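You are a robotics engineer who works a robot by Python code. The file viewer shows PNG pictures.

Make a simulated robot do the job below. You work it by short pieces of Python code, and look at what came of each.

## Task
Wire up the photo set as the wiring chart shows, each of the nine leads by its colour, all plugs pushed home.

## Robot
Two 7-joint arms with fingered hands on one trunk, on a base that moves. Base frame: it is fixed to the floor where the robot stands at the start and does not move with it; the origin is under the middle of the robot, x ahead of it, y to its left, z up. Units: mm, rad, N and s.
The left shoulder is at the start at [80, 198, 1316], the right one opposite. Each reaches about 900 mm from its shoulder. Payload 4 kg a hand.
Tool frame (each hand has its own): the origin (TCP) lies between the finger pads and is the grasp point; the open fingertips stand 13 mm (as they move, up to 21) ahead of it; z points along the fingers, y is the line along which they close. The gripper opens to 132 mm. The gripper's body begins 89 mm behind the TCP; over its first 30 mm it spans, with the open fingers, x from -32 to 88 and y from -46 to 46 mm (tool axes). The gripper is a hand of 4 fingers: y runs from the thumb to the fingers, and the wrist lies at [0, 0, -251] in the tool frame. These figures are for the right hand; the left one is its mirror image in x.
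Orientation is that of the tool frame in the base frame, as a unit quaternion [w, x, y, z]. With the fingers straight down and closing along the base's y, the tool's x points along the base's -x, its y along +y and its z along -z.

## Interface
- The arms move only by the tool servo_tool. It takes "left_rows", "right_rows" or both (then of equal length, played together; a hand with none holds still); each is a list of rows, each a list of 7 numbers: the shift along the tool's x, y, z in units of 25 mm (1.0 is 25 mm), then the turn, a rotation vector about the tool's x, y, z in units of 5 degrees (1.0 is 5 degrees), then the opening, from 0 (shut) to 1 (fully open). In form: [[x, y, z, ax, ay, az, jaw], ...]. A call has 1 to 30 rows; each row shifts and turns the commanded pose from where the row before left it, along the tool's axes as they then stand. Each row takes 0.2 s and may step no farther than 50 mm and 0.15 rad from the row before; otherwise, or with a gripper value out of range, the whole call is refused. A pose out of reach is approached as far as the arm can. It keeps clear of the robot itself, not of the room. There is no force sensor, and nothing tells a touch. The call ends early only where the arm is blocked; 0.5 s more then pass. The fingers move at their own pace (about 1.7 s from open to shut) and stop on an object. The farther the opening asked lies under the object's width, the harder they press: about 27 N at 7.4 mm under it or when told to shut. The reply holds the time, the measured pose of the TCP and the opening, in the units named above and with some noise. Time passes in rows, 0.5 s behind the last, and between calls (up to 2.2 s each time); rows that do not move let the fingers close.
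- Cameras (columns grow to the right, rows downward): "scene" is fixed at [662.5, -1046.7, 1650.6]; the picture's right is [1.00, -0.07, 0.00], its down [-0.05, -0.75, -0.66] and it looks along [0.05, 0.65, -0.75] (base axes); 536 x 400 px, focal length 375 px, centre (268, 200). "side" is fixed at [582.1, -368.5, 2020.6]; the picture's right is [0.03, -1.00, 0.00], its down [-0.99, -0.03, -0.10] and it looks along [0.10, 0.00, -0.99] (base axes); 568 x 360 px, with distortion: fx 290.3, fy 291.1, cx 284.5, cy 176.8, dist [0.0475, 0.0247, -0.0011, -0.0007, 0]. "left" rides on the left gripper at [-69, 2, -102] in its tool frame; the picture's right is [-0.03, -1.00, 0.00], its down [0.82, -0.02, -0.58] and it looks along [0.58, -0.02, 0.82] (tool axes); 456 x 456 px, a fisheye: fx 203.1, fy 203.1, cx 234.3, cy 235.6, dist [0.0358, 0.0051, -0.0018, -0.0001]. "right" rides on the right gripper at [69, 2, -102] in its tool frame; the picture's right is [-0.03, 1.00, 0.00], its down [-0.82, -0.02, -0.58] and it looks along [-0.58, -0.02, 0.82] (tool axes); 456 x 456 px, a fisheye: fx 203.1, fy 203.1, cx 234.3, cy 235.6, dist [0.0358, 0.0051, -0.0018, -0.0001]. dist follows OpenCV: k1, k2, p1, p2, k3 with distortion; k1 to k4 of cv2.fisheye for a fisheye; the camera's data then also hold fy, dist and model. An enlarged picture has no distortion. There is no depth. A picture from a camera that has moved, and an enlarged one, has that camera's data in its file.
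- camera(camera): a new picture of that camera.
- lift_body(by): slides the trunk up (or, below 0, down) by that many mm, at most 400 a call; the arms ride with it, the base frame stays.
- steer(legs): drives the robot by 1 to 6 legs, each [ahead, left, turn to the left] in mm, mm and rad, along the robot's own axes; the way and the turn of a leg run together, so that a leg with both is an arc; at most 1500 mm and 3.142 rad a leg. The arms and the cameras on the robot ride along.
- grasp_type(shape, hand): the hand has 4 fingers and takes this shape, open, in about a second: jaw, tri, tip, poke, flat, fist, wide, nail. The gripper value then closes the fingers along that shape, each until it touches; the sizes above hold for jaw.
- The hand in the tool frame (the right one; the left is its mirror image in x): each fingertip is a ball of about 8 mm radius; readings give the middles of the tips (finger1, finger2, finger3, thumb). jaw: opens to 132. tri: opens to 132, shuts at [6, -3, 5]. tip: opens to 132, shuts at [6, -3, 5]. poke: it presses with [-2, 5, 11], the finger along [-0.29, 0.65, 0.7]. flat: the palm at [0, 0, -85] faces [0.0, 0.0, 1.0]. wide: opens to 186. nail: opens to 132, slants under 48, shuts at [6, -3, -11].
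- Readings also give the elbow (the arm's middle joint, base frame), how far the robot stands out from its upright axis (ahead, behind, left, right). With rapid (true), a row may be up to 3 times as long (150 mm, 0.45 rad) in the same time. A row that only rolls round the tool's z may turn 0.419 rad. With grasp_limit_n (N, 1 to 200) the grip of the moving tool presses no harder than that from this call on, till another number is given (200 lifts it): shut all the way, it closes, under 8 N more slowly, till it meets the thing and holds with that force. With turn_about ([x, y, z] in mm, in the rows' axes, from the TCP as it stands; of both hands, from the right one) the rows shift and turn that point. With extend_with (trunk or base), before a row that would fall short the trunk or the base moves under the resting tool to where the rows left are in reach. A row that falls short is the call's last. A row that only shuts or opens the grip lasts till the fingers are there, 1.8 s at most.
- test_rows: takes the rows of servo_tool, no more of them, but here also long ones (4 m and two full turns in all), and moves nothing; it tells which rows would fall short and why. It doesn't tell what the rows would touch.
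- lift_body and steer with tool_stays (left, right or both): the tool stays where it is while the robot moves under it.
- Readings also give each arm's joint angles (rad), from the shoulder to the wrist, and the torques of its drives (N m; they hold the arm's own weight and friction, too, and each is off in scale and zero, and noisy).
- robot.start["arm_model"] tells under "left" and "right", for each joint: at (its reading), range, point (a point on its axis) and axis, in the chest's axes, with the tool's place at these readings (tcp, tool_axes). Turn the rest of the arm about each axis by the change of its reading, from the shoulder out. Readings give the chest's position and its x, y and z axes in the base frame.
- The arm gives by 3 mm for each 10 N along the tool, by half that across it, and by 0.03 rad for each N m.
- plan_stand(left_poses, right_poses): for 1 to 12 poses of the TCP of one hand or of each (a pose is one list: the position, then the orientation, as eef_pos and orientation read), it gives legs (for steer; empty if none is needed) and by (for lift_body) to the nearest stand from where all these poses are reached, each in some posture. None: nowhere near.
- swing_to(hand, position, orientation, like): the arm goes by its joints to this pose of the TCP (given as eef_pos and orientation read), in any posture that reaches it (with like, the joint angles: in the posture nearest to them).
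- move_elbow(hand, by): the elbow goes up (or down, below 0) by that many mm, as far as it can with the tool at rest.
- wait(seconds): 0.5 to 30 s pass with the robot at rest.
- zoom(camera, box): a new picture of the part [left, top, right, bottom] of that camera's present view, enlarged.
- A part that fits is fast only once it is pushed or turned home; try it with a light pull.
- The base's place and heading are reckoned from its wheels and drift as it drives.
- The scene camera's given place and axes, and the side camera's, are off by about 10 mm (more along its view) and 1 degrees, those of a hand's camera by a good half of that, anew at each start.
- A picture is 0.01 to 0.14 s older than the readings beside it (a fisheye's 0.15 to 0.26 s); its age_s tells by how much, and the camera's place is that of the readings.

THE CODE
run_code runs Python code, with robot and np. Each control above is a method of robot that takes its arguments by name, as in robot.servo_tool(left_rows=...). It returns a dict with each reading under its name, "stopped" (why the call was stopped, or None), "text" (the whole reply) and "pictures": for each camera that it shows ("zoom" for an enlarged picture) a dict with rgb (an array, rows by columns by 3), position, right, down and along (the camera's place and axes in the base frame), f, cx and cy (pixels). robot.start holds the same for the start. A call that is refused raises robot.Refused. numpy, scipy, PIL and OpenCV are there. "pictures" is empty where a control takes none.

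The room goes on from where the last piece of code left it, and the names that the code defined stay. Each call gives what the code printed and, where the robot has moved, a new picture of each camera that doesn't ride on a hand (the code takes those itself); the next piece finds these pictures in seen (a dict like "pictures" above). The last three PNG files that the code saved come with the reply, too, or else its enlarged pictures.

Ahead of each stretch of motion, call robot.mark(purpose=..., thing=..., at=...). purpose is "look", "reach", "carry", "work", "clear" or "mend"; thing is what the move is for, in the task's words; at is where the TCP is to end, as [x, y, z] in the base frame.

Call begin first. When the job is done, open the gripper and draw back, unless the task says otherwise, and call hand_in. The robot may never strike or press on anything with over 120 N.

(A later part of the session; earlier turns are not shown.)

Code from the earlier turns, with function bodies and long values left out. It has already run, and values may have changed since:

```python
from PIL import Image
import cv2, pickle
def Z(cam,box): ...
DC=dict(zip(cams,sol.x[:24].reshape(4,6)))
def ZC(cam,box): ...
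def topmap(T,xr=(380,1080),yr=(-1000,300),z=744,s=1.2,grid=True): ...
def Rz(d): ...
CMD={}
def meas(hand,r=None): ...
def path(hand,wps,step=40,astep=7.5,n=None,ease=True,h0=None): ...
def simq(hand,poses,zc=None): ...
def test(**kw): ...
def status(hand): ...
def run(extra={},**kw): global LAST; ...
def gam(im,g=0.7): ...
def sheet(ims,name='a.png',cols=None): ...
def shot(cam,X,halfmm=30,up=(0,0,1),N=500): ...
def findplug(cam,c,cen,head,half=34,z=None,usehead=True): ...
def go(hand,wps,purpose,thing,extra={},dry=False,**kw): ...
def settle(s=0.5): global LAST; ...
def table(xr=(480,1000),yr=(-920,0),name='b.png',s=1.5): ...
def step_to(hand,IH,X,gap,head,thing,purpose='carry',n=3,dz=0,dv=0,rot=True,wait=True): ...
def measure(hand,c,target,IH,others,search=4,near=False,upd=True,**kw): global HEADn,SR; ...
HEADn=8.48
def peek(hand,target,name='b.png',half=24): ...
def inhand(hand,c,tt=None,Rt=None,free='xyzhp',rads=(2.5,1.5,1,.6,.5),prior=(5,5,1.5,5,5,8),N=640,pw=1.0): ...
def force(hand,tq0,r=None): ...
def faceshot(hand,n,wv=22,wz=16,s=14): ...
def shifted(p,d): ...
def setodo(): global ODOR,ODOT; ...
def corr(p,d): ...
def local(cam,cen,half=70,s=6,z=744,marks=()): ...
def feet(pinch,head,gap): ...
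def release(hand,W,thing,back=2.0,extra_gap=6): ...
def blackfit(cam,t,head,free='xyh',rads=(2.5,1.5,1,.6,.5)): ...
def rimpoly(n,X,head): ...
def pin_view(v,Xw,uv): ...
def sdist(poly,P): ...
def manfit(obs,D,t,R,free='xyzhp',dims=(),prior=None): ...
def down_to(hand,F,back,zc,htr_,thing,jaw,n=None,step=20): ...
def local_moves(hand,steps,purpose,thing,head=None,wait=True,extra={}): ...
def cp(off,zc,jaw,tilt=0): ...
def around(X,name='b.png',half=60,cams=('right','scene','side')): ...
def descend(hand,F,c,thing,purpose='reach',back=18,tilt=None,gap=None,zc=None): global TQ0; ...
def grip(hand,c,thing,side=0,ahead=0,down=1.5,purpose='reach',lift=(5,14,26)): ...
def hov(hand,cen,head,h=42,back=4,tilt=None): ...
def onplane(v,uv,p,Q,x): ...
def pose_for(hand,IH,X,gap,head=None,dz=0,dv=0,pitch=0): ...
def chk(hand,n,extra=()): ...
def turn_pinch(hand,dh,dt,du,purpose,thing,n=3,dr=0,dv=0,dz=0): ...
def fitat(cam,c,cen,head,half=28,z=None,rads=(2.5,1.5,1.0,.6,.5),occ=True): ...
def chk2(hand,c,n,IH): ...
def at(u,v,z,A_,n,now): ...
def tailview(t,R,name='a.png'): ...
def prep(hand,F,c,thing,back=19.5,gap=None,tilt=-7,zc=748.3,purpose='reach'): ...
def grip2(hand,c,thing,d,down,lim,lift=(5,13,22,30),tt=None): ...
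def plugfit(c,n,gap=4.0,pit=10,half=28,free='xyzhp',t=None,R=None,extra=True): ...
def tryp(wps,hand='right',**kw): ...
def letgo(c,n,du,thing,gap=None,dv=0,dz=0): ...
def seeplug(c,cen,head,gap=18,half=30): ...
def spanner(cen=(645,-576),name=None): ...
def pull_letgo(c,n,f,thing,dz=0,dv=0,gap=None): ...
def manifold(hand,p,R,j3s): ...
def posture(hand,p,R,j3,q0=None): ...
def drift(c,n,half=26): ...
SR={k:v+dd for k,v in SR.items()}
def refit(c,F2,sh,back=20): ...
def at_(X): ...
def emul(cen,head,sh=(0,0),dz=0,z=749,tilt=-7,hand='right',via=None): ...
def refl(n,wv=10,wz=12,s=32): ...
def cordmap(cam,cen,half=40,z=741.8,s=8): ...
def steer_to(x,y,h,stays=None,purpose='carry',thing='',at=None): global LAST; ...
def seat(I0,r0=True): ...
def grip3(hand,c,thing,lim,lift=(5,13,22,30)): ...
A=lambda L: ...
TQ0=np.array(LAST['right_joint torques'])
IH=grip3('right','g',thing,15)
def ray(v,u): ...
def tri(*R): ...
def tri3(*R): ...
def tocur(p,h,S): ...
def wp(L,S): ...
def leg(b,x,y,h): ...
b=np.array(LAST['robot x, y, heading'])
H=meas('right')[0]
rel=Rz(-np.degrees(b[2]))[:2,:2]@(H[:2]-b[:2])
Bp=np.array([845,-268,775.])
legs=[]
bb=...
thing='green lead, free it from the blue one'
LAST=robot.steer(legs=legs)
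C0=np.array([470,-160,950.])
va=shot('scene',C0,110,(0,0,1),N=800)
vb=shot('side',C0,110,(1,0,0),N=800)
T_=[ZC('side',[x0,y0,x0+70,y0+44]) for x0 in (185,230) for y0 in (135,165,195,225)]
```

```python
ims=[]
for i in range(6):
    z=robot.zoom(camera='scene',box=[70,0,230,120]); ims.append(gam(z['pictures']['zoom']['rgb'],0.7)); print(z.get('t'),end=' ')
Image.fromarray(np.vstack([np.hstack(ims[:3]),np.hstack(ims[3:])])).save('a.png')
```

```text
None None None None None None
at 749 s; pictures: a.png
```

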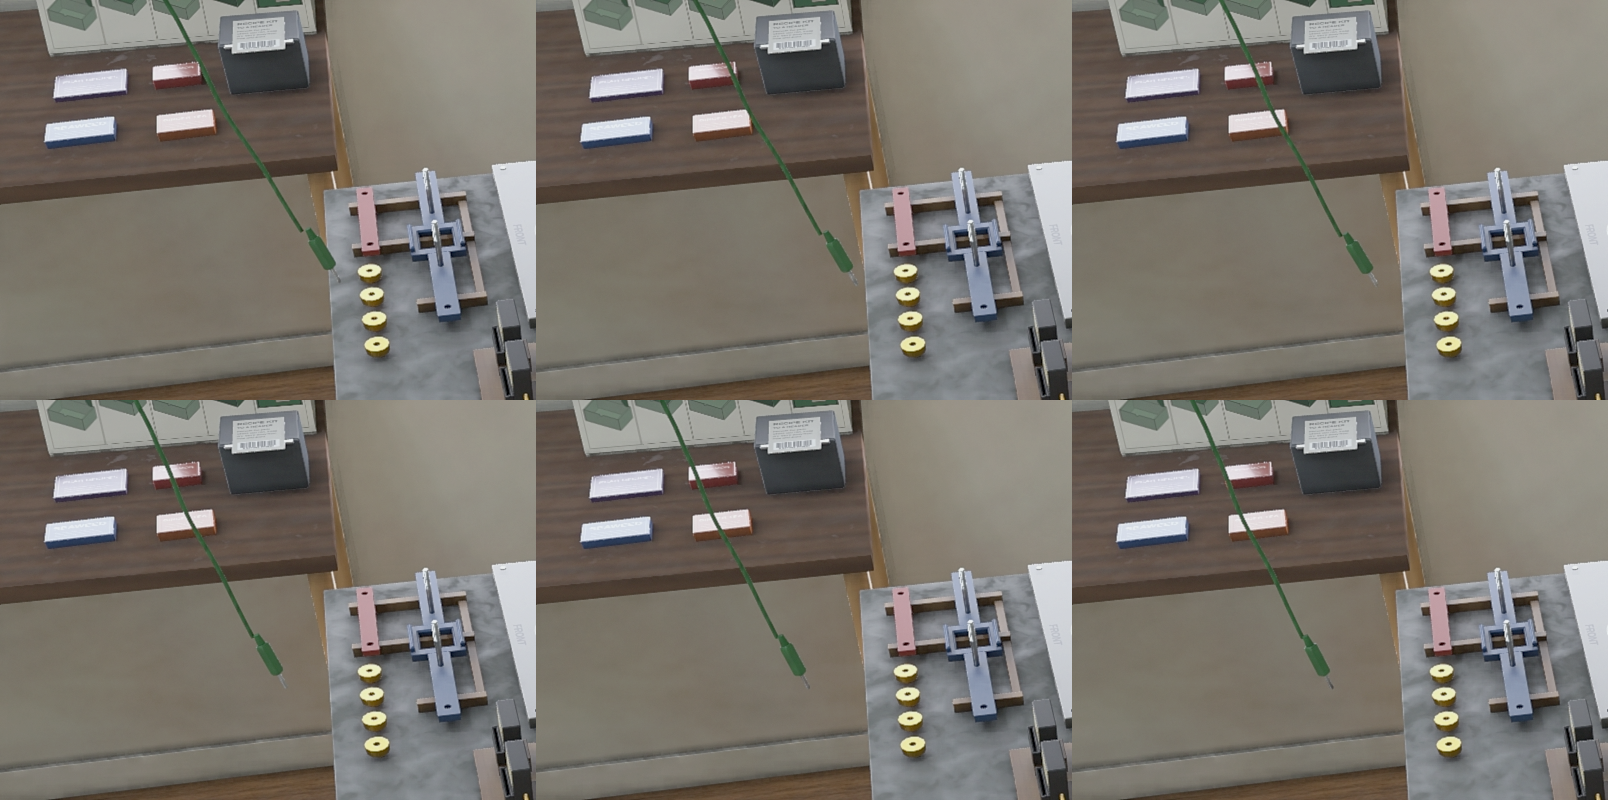

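```python
b0=np.array(LAST['robot x, y, heading']); S=(272,-160,15)
sh=np.array(S[:2])+Rz(S[2])[:2,:2]@[80,-198]; print(sh)
def pol(az,r,z): return (sh[0]+r*np.cos(np.radians(az)),sh[1]+r*np.sin(np.radians(az)),z)
TG,AG=pose_for('right',IH,SR['G'],19); print(TG,AG)
arc1=[(pol(35,540,1650),(38,82,0),0),(pol(5,490,1610),(8,80,0),0),(pol(-18,480,1580),(-16,78,0),0)]
arc2=[(pol(-38,510,1520),(-38,74,0),0),((690,-800,1430),(-55,68,0),0)]
lay=[((680,-795,1375),(-55,62,0),0),((645,-745,1290),(-52,52,0),0),((680,-655,1160),(-40,34,0),0),((765,-545,1000),(-18,10,0),0),((808,-465,860),(4,-5,0),0),(TG+[-5,-2,18],AG,0),(TG,AG,0)]
for L in (arc1+arc2,arc1+arc2+lay):
    W_=wp(L,S); P=path('right',W_,h0=57,step=75,astep=14); t=test(right=P); print(len(P),t['text'][:300])
print(simq('right',P)[::2])
```

```text
[ 400.52 -330.55]
[ 821.27 -442.62  787.94] [ 8.4  -8.04 -0.  ]
18 every row is in reach
right fingertips at the last pose, as now bent (base frame): [[131.0, -1088.0, 1410.0], [141.0, -1099.0, 1443.0], [123.0, -1107.0, 1443.0], [121.0, -1093.0, 1410.0]]
28 every row is in reach
right fingertips at the last pose, as now bent (base frame): [[293.0, -754.0, 785.0], [328.0, -750.0, 779.0], [328.0, -769.0, 780.0], [293.0, -765.0, 785.0]]
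[[-0.8   1.44  0.47  1.21  2.52  2.03  0.89  0.01]
 [-0.52  1.39  0.55  1.26  2.49  2.19  0.81  0.04]
 [-0.26  1.31  0.69  1.32  2.35  2.4   0.68  0.06]
 [ 0.03  1.18  0.86  1.36  2.2   2.62  0.53  0.07]
 [ 0.33  1.09  0.92  1.39  2.16  2.67  0.48  0.09]
 [ 0.62  0.98  1.02  1.39  2.06  2.75  0.41  0.1 ]
 [ 0.86  0.88  0.98  1.46  2.03  2.69  0.44  0.11]
 [ 1.13  0.83  0.84  1.56  2.12  2.6   0.51  0.1 ]
 [ 1.34  0.68  0.76  1.66  2.21  2.59  0.51  0.05]
 [ 1.39  0.08  1.25  1.59  2.1   2.81  0.26  0.08]
 [ 1.21 -0.32  1.43  1.51  2.04  2.82  0.17  0.15]
 [ 0.94 -0.34  1.36  1.3   1.98  2.8   0.14  0.15]
 [ 0.69 -0.14  1.06  1.1   2.04  2.65  0.14  0.09]
 [ 0.51  0.1   0.64  0.98  2.22  2.34  0.29  0.05]]
at 752 s; pictures: scene, side
```

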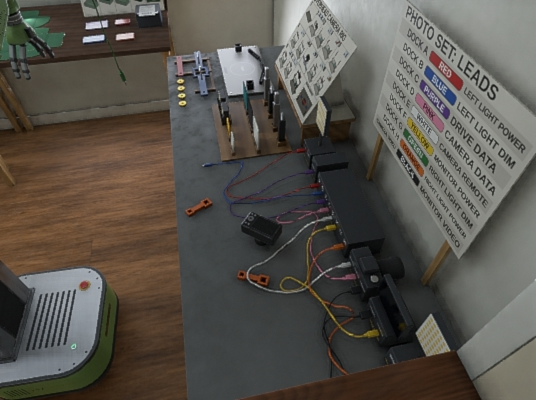

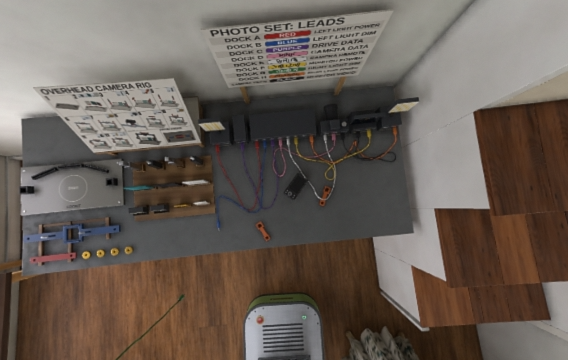

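```python
thing='green lead, plug to dock G'
ok=go('right',wp(arc1,S),'carry',thing,n=22,h0=57)
if ok:
    steer_to(S[0],S[1],np.radians(S[2]),None,'carry',thing,at=arc1[-1][0]); print(LAST['right_fingertips'])
```

```text
right t 759.6 pos [ 341.  -800.1 1577.3] htr [-24.61  77.78  -0.04] cmd-meas [-1.32 -0.04  2.7 ] gap 2.0 q [0.627, 0.89, 1.199, 1.25, 2.157, 2.615, 0.515] chest [-189.3, -395.2, 1315.6]
[499.18 147.27] 0.15079938779914942 None
right t 777.2 pos [ 865.1 -483.7 1577.2] htr [-16.21  77.86  -0.06] cmd-meas [0. 0. 0.] gap 2.0 q [0.627, 0.89, 1.204, 1.248, 2.154, 2.618, 0.513] chest [285.4, -159.7, 1314.1]
[284.1, -163.4, 0.255] [266.8, 484.8, 958.7]
[[18.0, 5.2, 4.6], [-18.3, 8.8, 4.7], [-18.3, -10.5, 4.0], [17.9, -5.8, 4.4]]
at 777 s; pictures: scene, side
```

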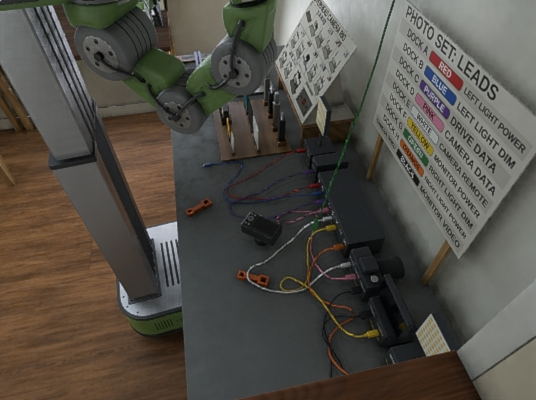

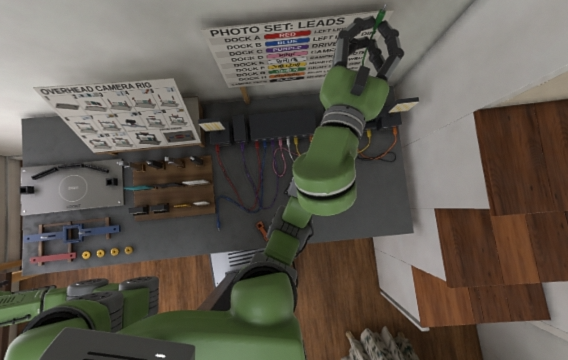

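```python
print(ODOR,ODOT)
ok=go('right',A([((790,-665,1520),(-40,74,0),0),((690,-800,1450),(-57,70,0),0)]),'carry',thing,n=17,h0=-16); settle(1.5)
C0=np.array([685,-795,840.])
va=shot('scene',C0,130,(0,0,1),N=700); vb=shot('side',C0,130,(1,0,0),N=700)
sheet([gam(v['rgb'],0.6) for v in (va,vb)],'a.png')
```

```text
[[ 1.   -0.01  0.  ]
 [ 0.01  1.    0.  ]
 [ 0.    0.    1.  ]] [0.28 2.1  0.  ]
right t 784.7 pos [ 690.9 -798.1 1452.1] htr [-57.16  70.07  -0.05] cmd-meas [-0.9 -1.9 -2.1] gap 2.0 q [1.311, 0.665, 0.984, 1.48, 2.248, 2.454, 0.621] chest [282.6, -162.4, 1315.4]
at 788 s; pictures: scene, side, a.png
```

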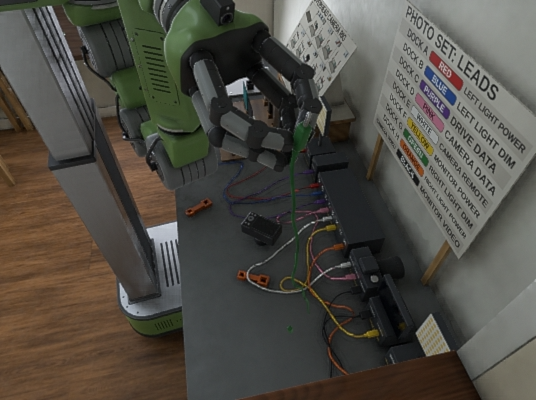

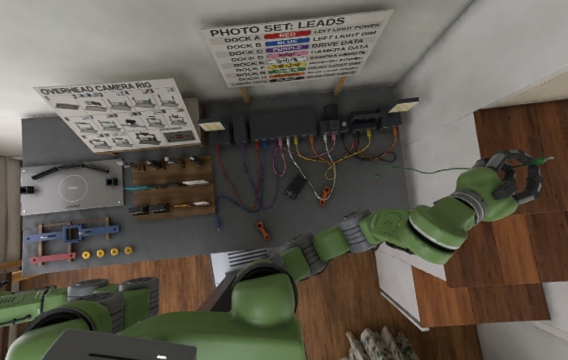

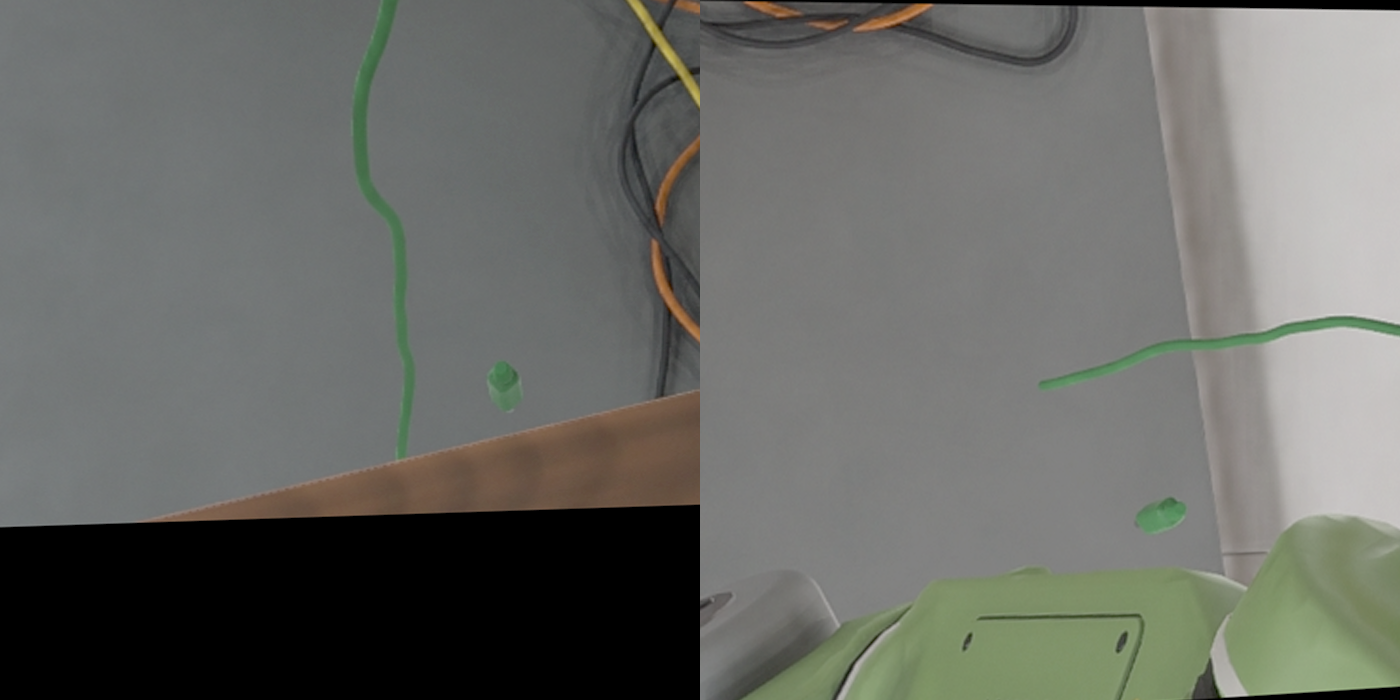

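```python
settle(6)
ims=[]
for i in range(4):
    z=robot.zoom(camera='side',box=[350,140,430,191]); ims.append(gam(z['pictures']['zoom']['rgb'],0.7))
Image.fromarray(np.vstack([np.hstack(ims[:2]),np.hstack(ims[2:])])).save('a.png'); print(LAST['right_fingertips'])
```

```text
[[18.0, 5.2, 4.6], [-18.3, 8.8, 4.7], [-18.3, -10.5, 4.0], [17.9, -5.8, 4.4]]
at 798 s; pictures: scene, side, a.png
```

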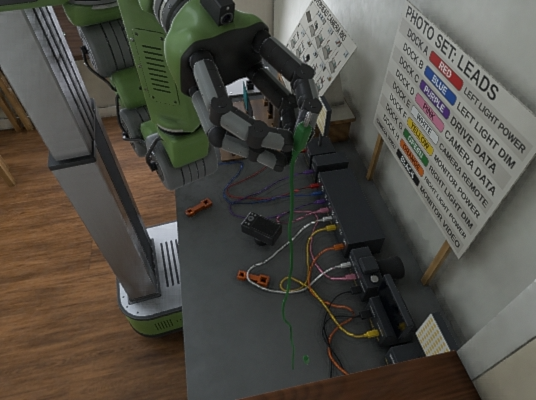

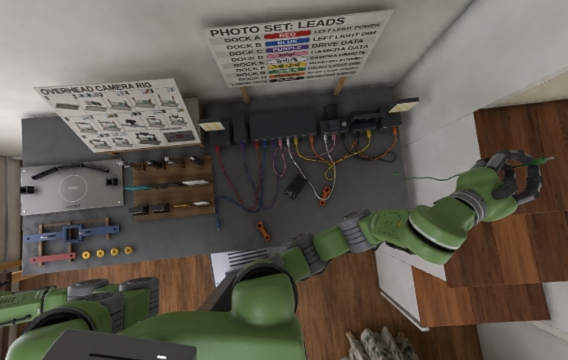

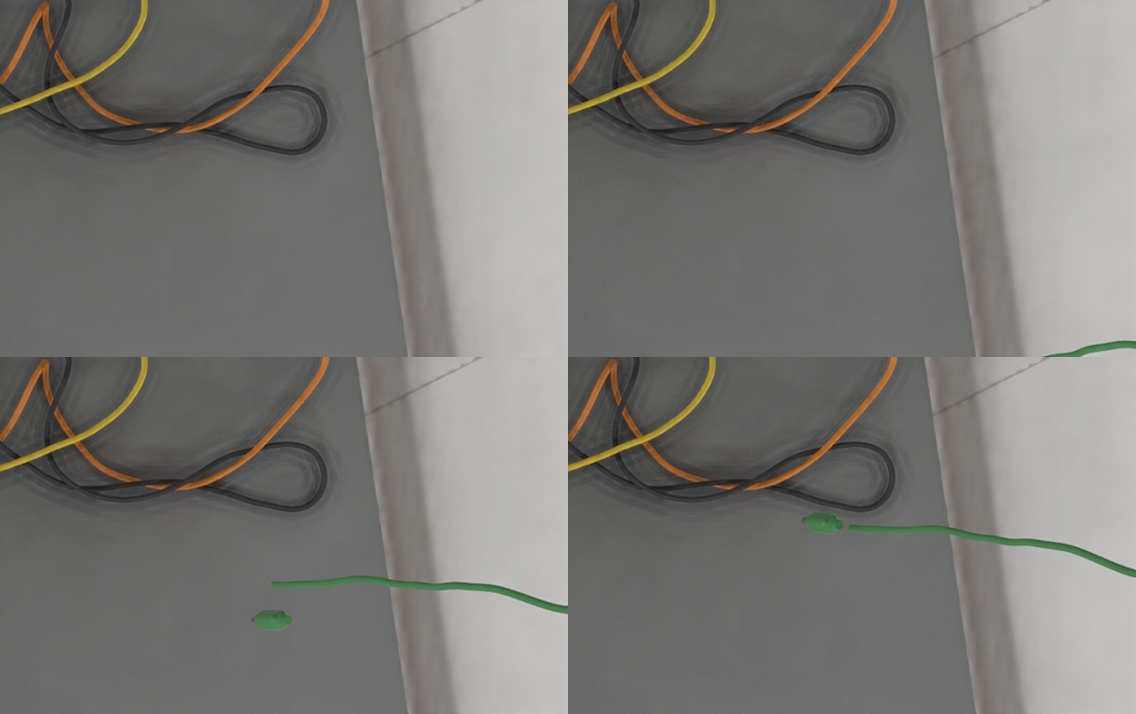

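```python
sa=dict(seen['scene']); sa['cam']='scene'; sb=dict(seen['side']); sb['cam']='side'
print(tri3((corr(sa,DC['scene']),(306,358)),(corr(sb,DC['side']),(395,172))))
p,R,j=CMD['right']
P=[(p+[-1*k,0,-z],R,0) for k,z in enumerate((12,30,48,60,68,75,82,89,96,104))]
robot.mark(purpose='carry',thing='green lead, lay its loose end on the table',at=[float(x) for x in P[-1][0]]); run(right=P); settle(0.5)
C0=np.array([690,-790,770.])
va=shot('scene',C0,130,(0,0,1),N=700); vb=shot('side',C0,130,(1,0,0),N=700)
sheet([gam(v['rgb'],0.6) for v in (va,vb)],'a.png')
```

```text
(array([ 747.47, -791.88,  871.51]), [1.1, 1.1])
at 801 s; pictures: scene, side, a.png
```

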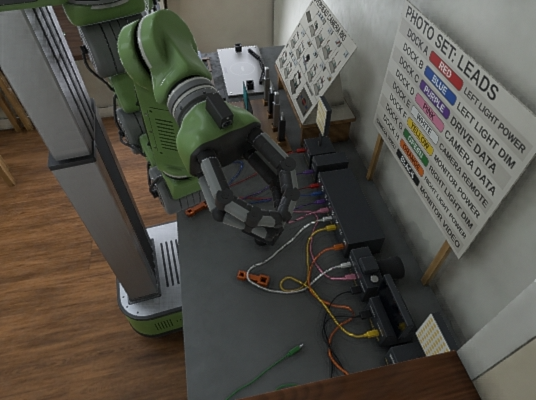

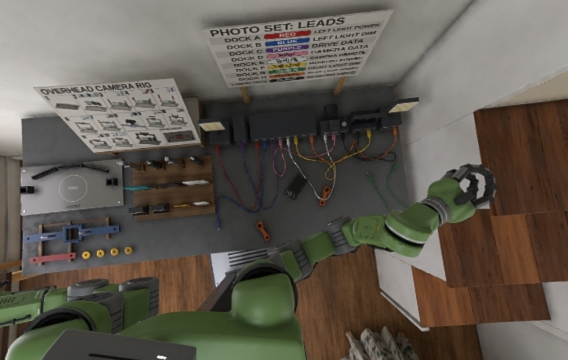

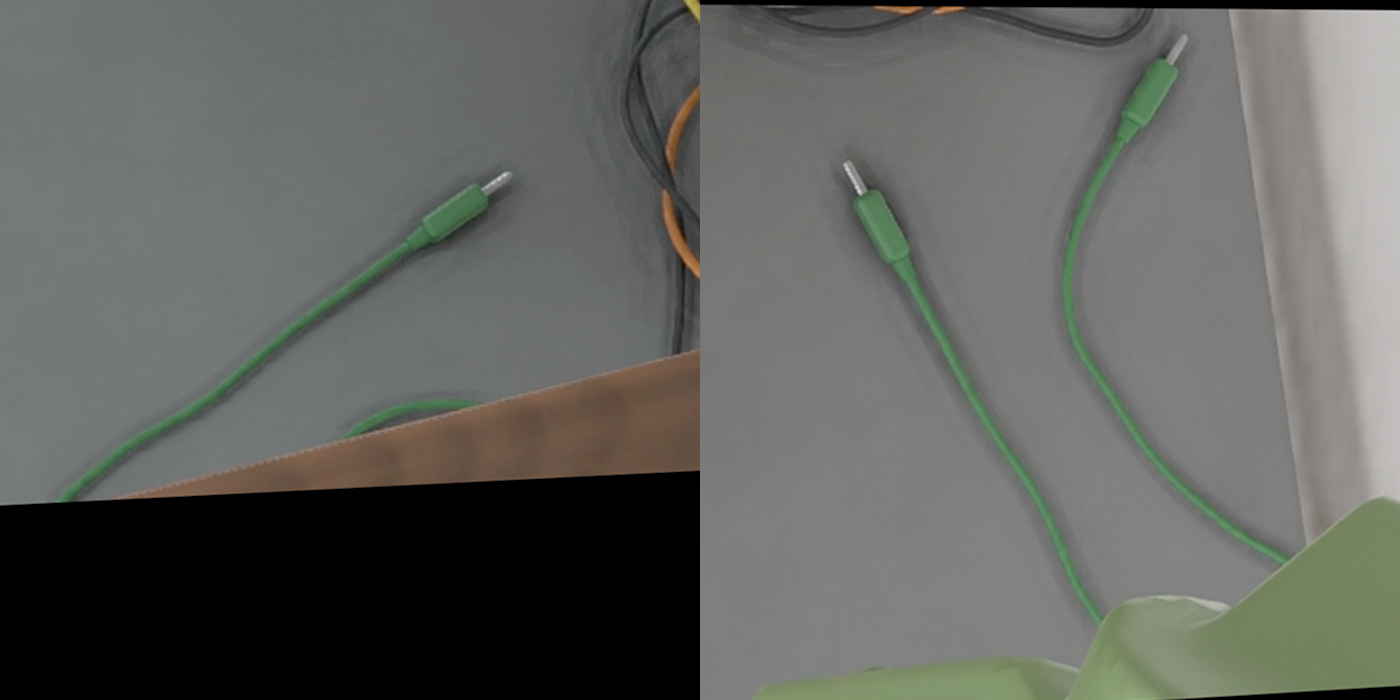

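```python
print(LAST['right_fingertips'])
pr=robot.camera(camera='right')['pictures']['right']
sheet([gam(cv2.resize(pr['rgb'],(800,800)),0.6)],'a.png')
table(xr=(420,1000),yr=(-950,0),s=1.7)
Fb=findplug('side','b',(498,-81),188); print(Fb['cen'],Fb['head'],Fb['inf']['rms'])
```

```text
[[18.0, 5.2, 4.6], [-18.3, 4.9, 2.7], [-18.3, -5.5, 3.1], [17.8, -5.8, 4.2]]
[498.78 -81.39 745.  ] 189.67339352893794 0.07913976917952506
at 801 s; pictures: a.png, b.png
```

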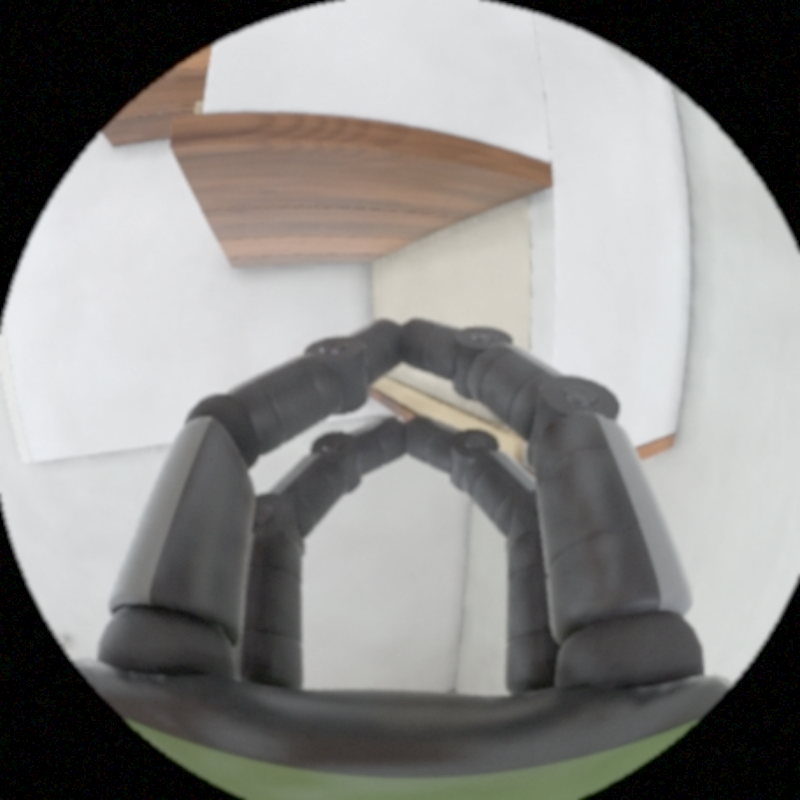

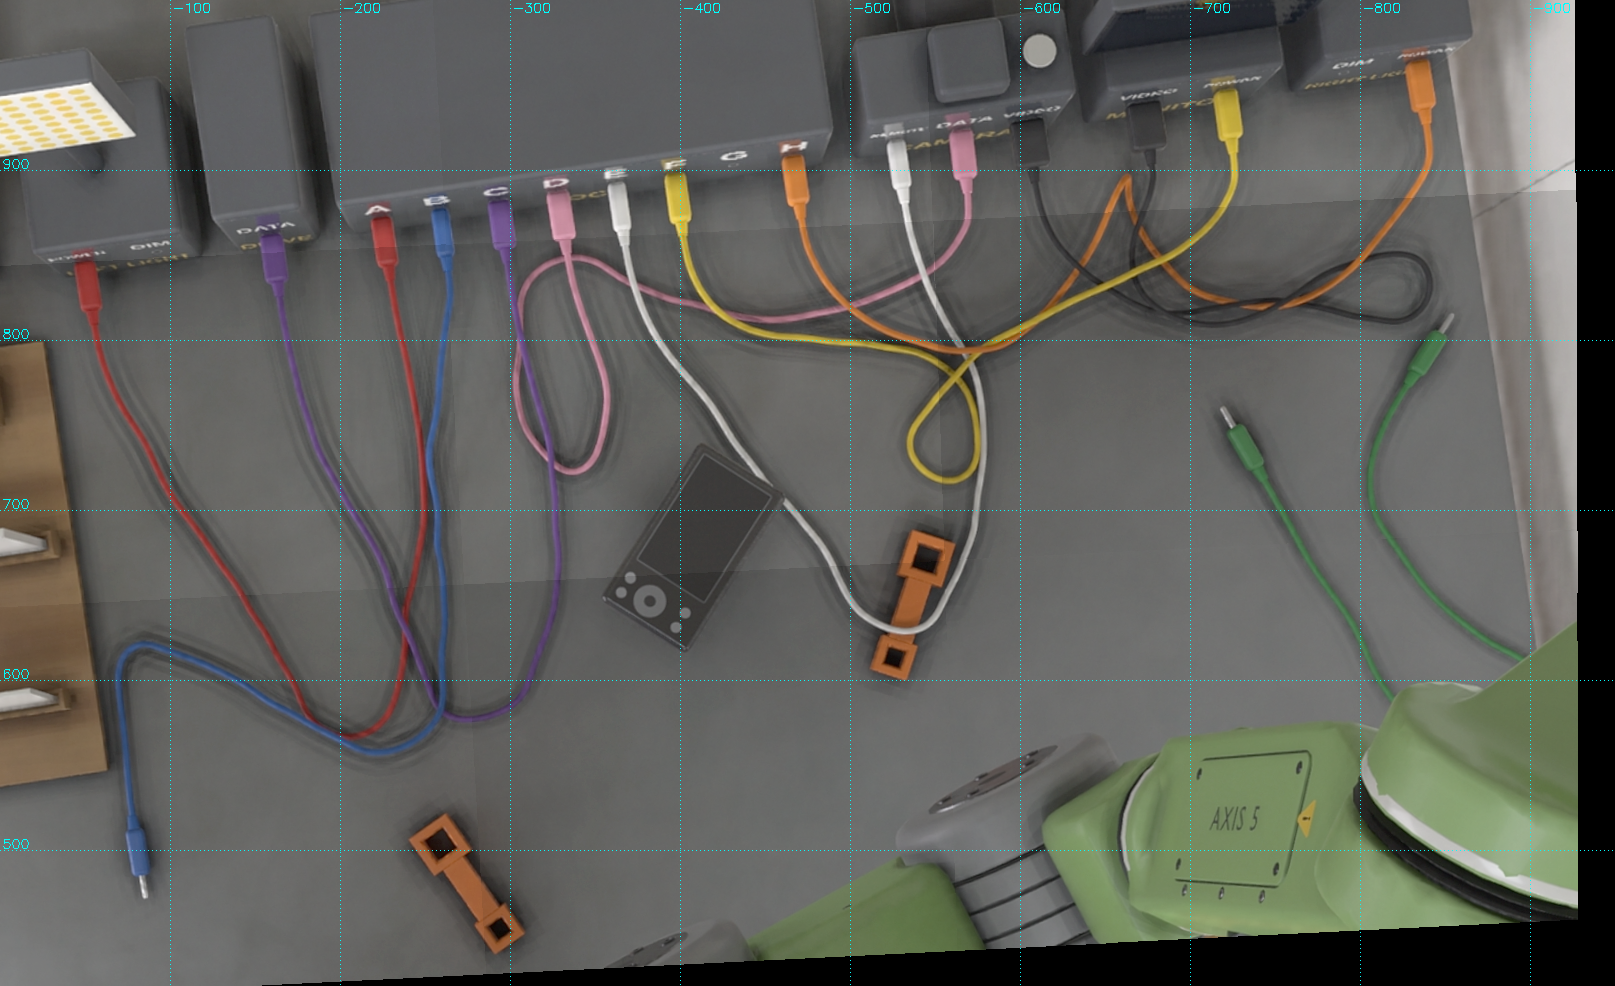

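```python
thing='blue lead, second plug'
hd=Fb['head']; T,A_=hov('right',Fb['cen']+[0,-2,0],hd,h=44,tilt=-9); j2=17/132; print(T,A_)
wps=A([((790,-640,1230),(-35,45,0),0.05),((820,-420,1070),(10,16,0),j2),((760,-230,950),(70,-4,0),j2),((630,-135,890),(135,-9,0),j2),((540,-95,845),(178,-9,0),j2),(T+[1,-2,12],A_,j2),(T,A_,j2)])
print(tryp(wps,step=60,astep=12))
ok=go('right',wps,'reach',thing,step=45,astep=8.2,h0=-57); settle()
if ok:
    F=seeplug('b',Fb['cen'],hd,gap=17,half=36)
    T_=[ZC('side',[x0,y0,x0+70,y0+44]) for x0 in (350,) for y0 in (150,185)]
    Image.fromarray(topmap(T_,(480,860),(-980,-660),743,2.6)).save('b.png')
```

```text
[519.48 -79.86 799.75] (np.float64(189.67339352893794), -9, 0)
ok n26
right t 809.7 pos [518.4 -78.6 798.2] htr [-170.21   -8.75    0.06] cmd-meas [ 1.08 -1.26  1.55] gap 17.4 q [-1.03, -0.883, 1.141, 1.414, 2.365, 1.955, -1.1] chest [281.5, -160.7, 1312.0]
[499.12 -78.45 745.  ] 190.26535675927505 0.08632751516752551
at 810 s; pictures: scene, side, a.png, b.png
```

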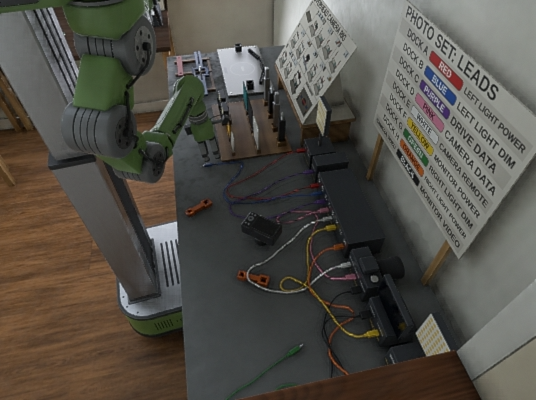

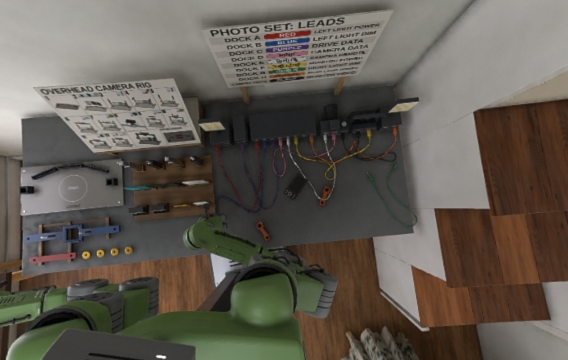

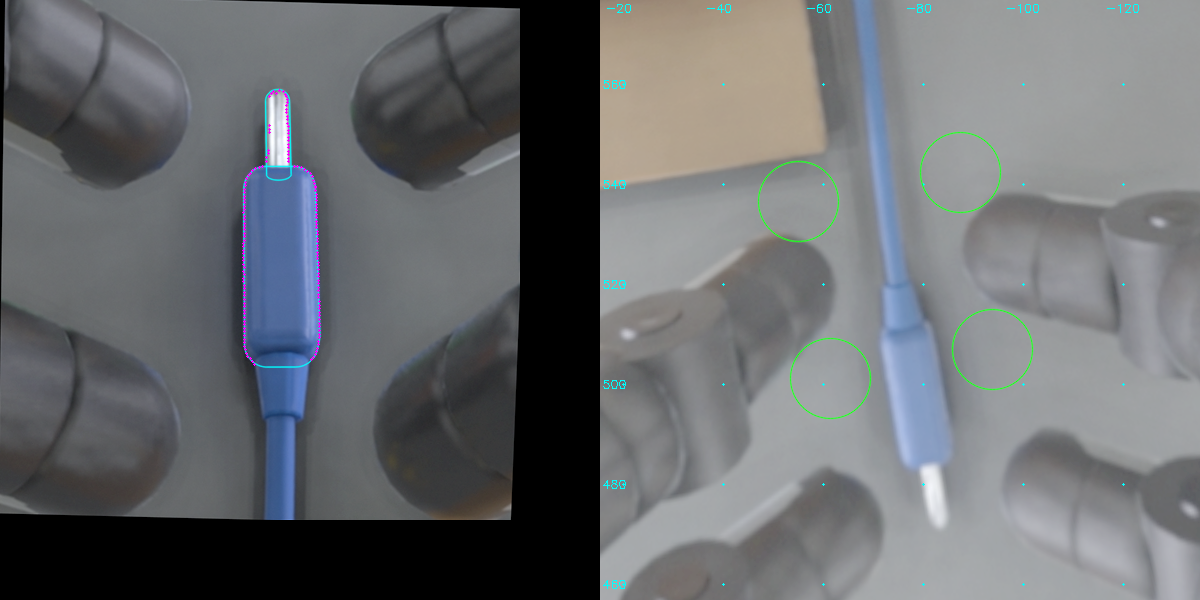

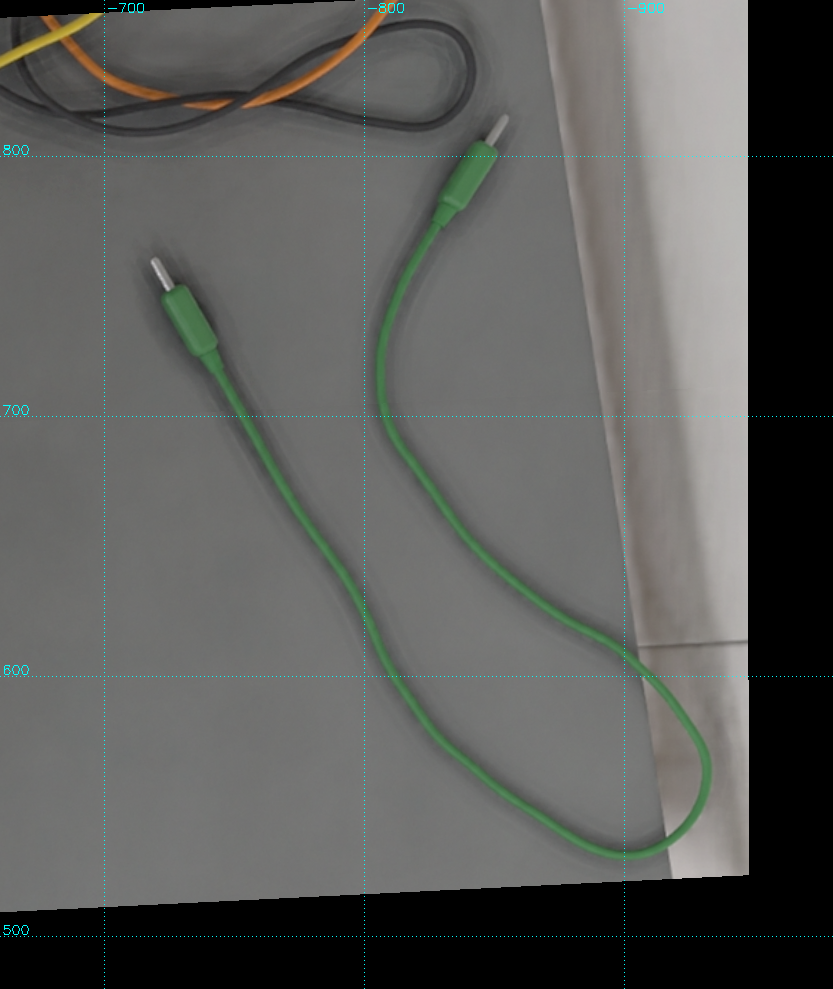

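```python
F2,d=prep('right',F,'b',thing,gap=17,back=19,tilt=-8.5,zc=749.0)
```

```text
right t 811.6 pos [522.1 -75.9 757. ] htr [-169.86   -8.75    0.08] cmd-meas [ 0.1  -0.67  0.57] gap 17.4 q [-1.019, -0.794, 1.033, 1.342, 2.431, 1.824, -1.042] chest [281.4, -160.9, 1312.1]
force [-0.38 -0.97  0.81]
to go (ahead,left,up) [ 1.22  0.6  -4.22] head 359.57368348999654 [[18.1, 16.1, 5.2], [-17.8, 16.2, 5.4], [-18.2, -16.6, 5.4], [17.5, -17.3, 5.2]]
at 812 s; pictures: scene, side, a.png
```

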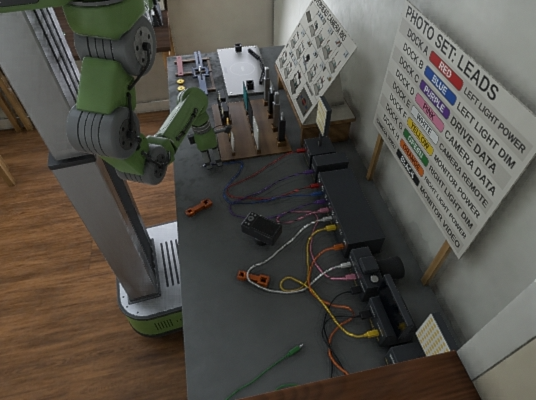

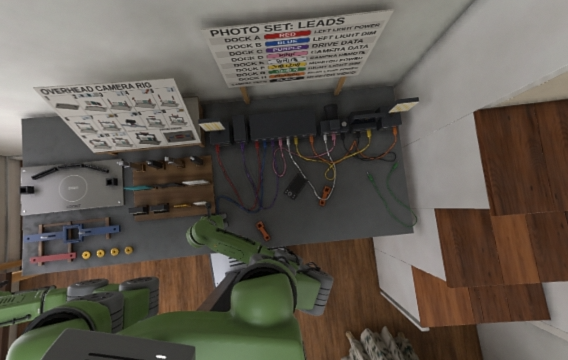

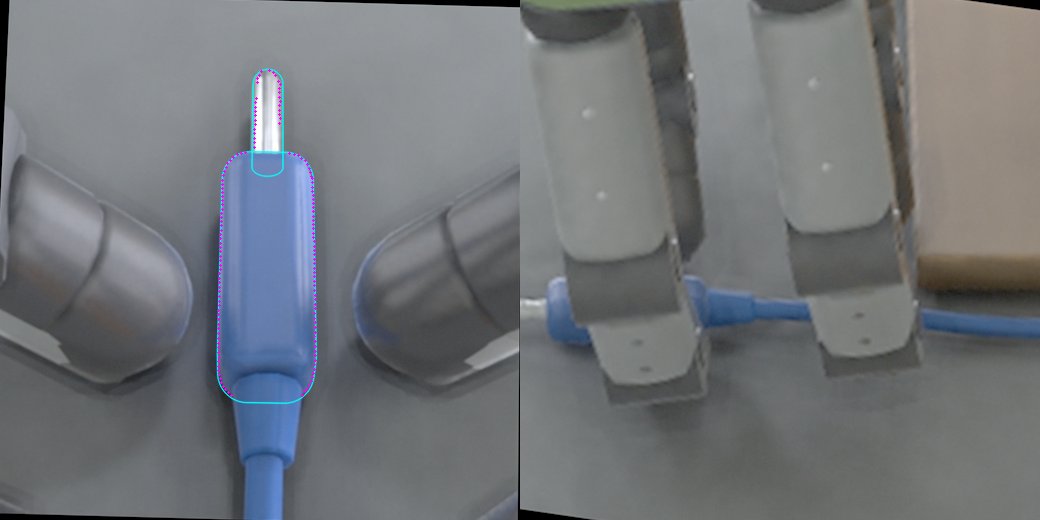

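```python
local_moves('right',[(d[0]+0.4,d[1]*0.7,-1.2),(d[0]+0.4,d[1]*0.7,-3.6)],'reach',thing); f=force('right',TQ0); print('force',f)
if f[2]>-9:
    local_moves('right',[(0,0,-min(2.0,(11+f[2])/3.0))],'reach',thing); print('force',force('right',TQ0))
IH=grip3('right','b',thing,14)
T,A_=pose_for('right',IH,SR['l_dim']+[0,3,0],19); print(T,A_)
```

```text
right t 813.2 pos [522.7 -74.5 757.4] htr [-169.65   -8.54   -0.15] cmd-meas [-2.03 -2.77 -3.43] gap 18.0 q [-1.012, -0.794, 1.031, 1.342, 2.44, 1.82, -1.049] chest [282.1, -160.1, 1311.8]
force [-0.23  1.39 -9.38]
right t 814.7 pos [522.7 -74.4 756.9] htr [-169.88   -8.42   -0.18] cmd-meas [-2.03 -2.87 -2.93] gap 3.1 q [-1.012, -0.794, 1.03, 1.342, 2.442, 1.819, -1.047] chest [282.1, -160.1, 1311.8]
force [-0.18 -0.66 -6.69] [[18.4, 5.3, 4.3], [-17.9, 11.2, 3.8], [-18.1, -8.0, 4.0], [18.0, -5.2, 3.8]]
right t 816.5 pos [521.3 -74.7 785.5] htr [-169.77   -8.65   -0.15] cmd-meas [-0.63 -2.57 -1.53] gap 3.1 q [-1.019, -0.84, 1.1, 1.386, 2.389, 1.913, -1.096] chest [281.3, -159.2, 1312.8]
[[18.4, 5.3, 4.3], [-17.9, 11.2, 3.8], [-18.1, -8.0, 4.0], [18.0, -5.2, 3.8]]
in hand [-39.71   0.82   6.69] hpr [ 0.22  7.51 -0.03] sd [0.6  0.06 0.72 0.32 1.4 ] rms 0.079 76
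axis at pinch (tool) [-20.87   0.75   9.18]
[ 772.55 -109.71  786.83] [ 8.23 -7.51  0.  ]
at 817 s; pictures: scene, side, a.png
```

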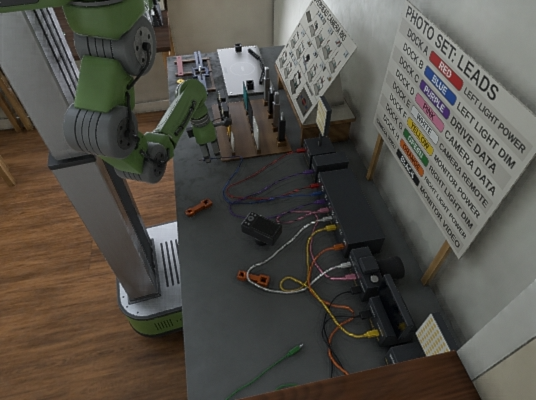

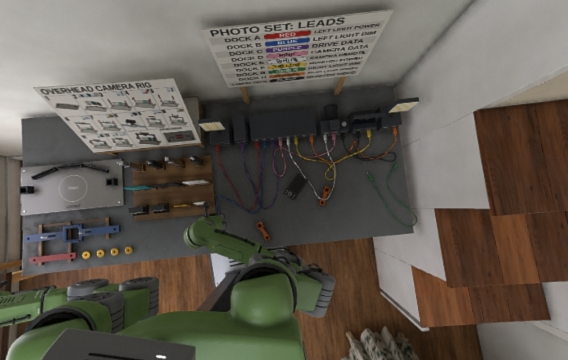

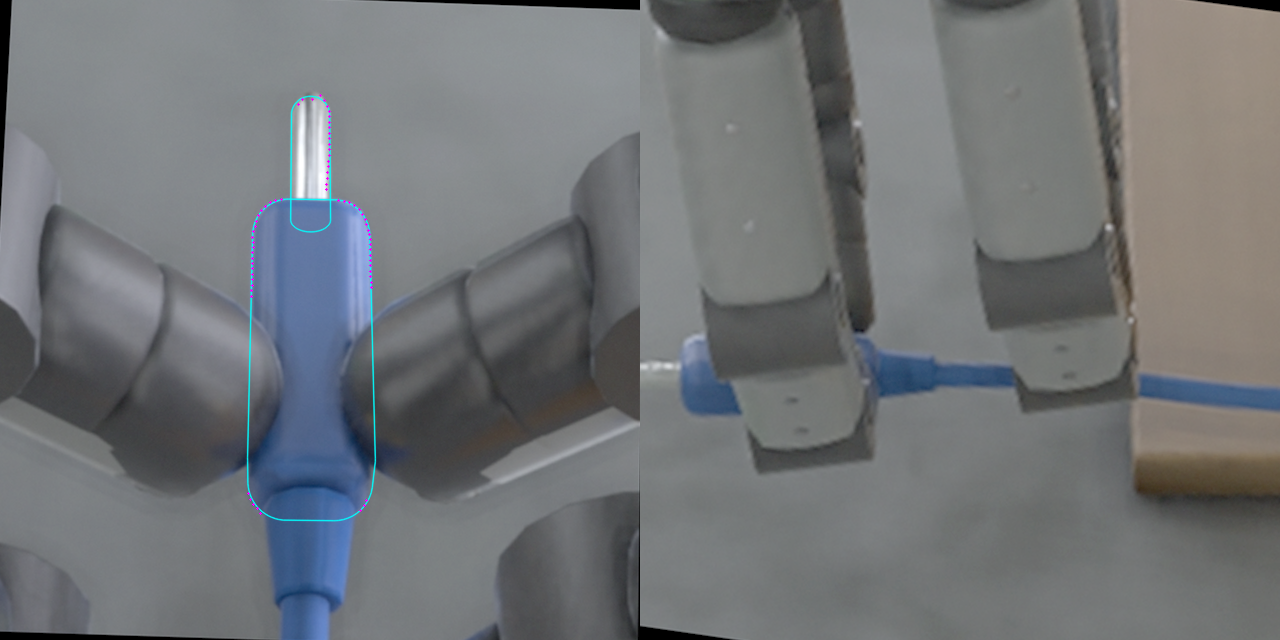

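```python
thing='blue lead, plug to left light DIM'
wps=A([((540,-95,822),(170,-8,0),0),((600,-118,842),(115,-8,0),0),((672,-122,838),(58,-8,0),0),((735,-116,812),(16,-7.5,0),0),(T+[-10,-1,8],A_,0),(T,A_,0)])
ok=go('right',wps,'carry',thing,step=30,astep=8,h0=190); settle(); print(LAST['right_fingertips'])
I=measure('right','b','l_dim',IH,[],search=8,rads=(1.2,.7,.5,.4),prior=(5,5,1,5,2,4),pw=0.01)
```

```text
right t 822.0 pos [ 774.5 -108.1  787.2] htr [ 8.28 -7.7   0.1 ] cmd-meas [-1.95 -1.61 -0.37] gap 3.1 q [-0.26, 0.148, 0.459, 1.112, 2.332, 2.334, 1.091] chest [283.0, -159.5, 1311.4]
[[18.4, 5.3, 4.3], [-17.9, 11.2, 3.8], [-18.1, -8.0, 4.0], [18.0, -5.2, 3.8]]
in hand [-39.44   0.97   6.32] hpr [ 0.13  8.04 -0.02] sd [0.49 0.08 0.57 0.4  1.71] rms 0.033 95
[('l_dim', 0.92, [5.75, 5.73])]
row [844.18 -93.74 775.01] head 8.45 roll 0.0 sd [1.03 0.16 1.   1.   0.2 ] res [0.0]
socket-tip (u,v,z) [21.83  2.63 -0.81] plug hpr [0.08 0.27 0.11] hand [ 8.42 -7.77  0.11]
at 822 s; pictures: scene, side, a.png
```

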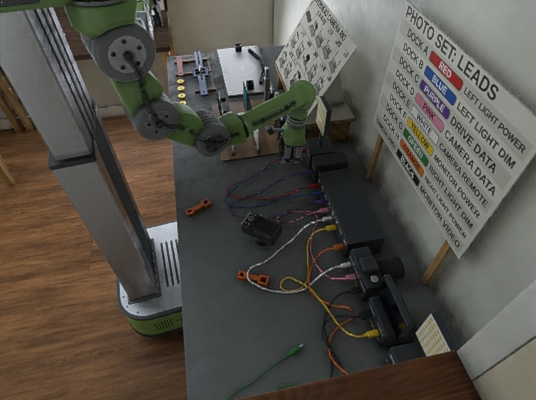

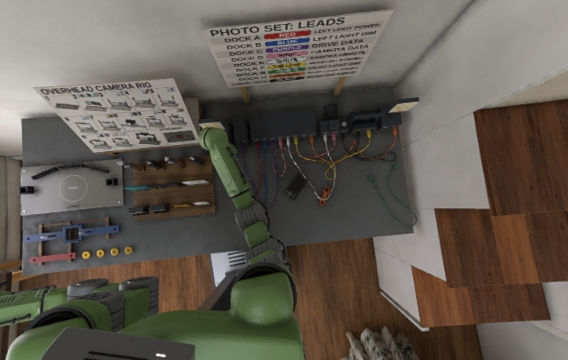

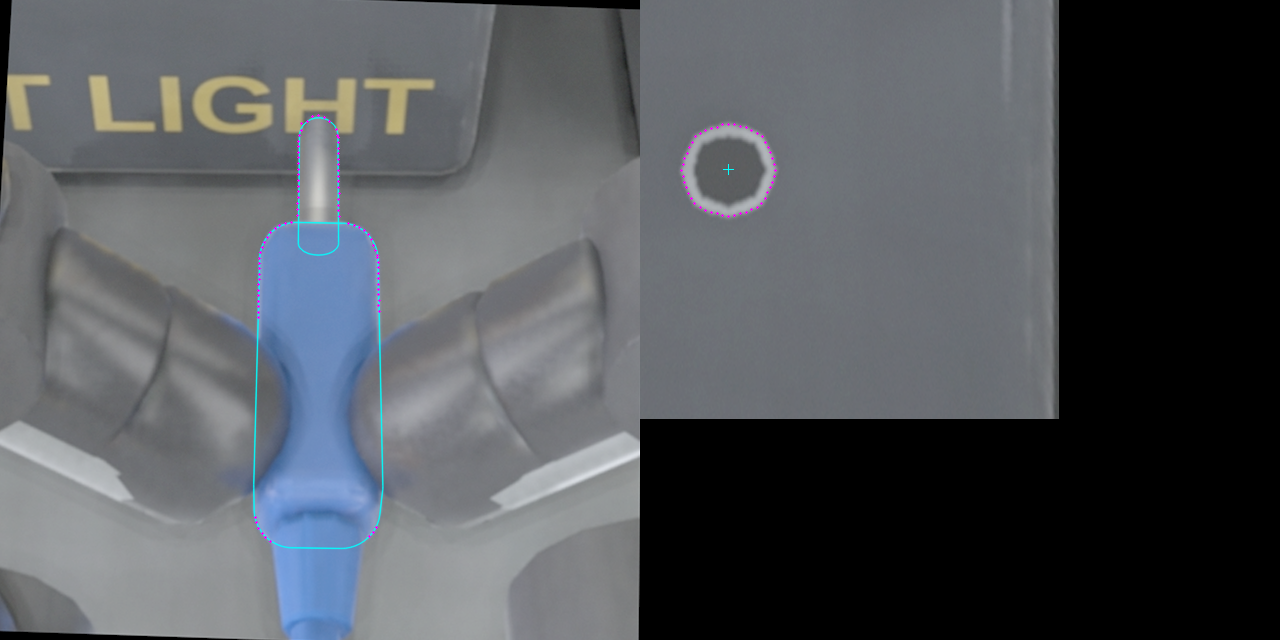

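```python
step_to('right',I,SR['l_dim'],3,HEADn,thing,dz=0.4,n=4)
I=measure('right','b','l_dim',I,[],near=True,rads=(1.2,.7,.5,.4),prior=(5,5,1,5,2,4),pw=0.01)
sheet(list(refl('l_dim')),'b.png')
sheet([gam(shot('scene',np.array([850,-90,920.]),110,(0,0,1),N=700)['rgb'],0.6)],'c.png')
```

```text
moved by [18.28  5.47 -0.16] to htr [ 8.14 -7.78 -0.11]
in hand [-39.35   0.95   6.25] hpr [ 0.18  8.08 -0.03] sd [0.49 0.08 0.58 0.4  1.72] rms 0.037 95
[('l_dim', 1, [5.78, 5.76])]
row [845.39 -94.3  775.  ] head 8.45 roll 0.0 sd [0.89 0.12 1.   1.   0.2 ] res [0.0]
socket-tip (u,v,z) [ 4.53 -0.79 -0.56] plug hpr [0.14 0.39 0.03] hand [ 8.42 -7.69  0.03]
ray dz/du -1.1137616672002195
at 825 s; pictures: scene, side, a.png, b.png, c.png
```

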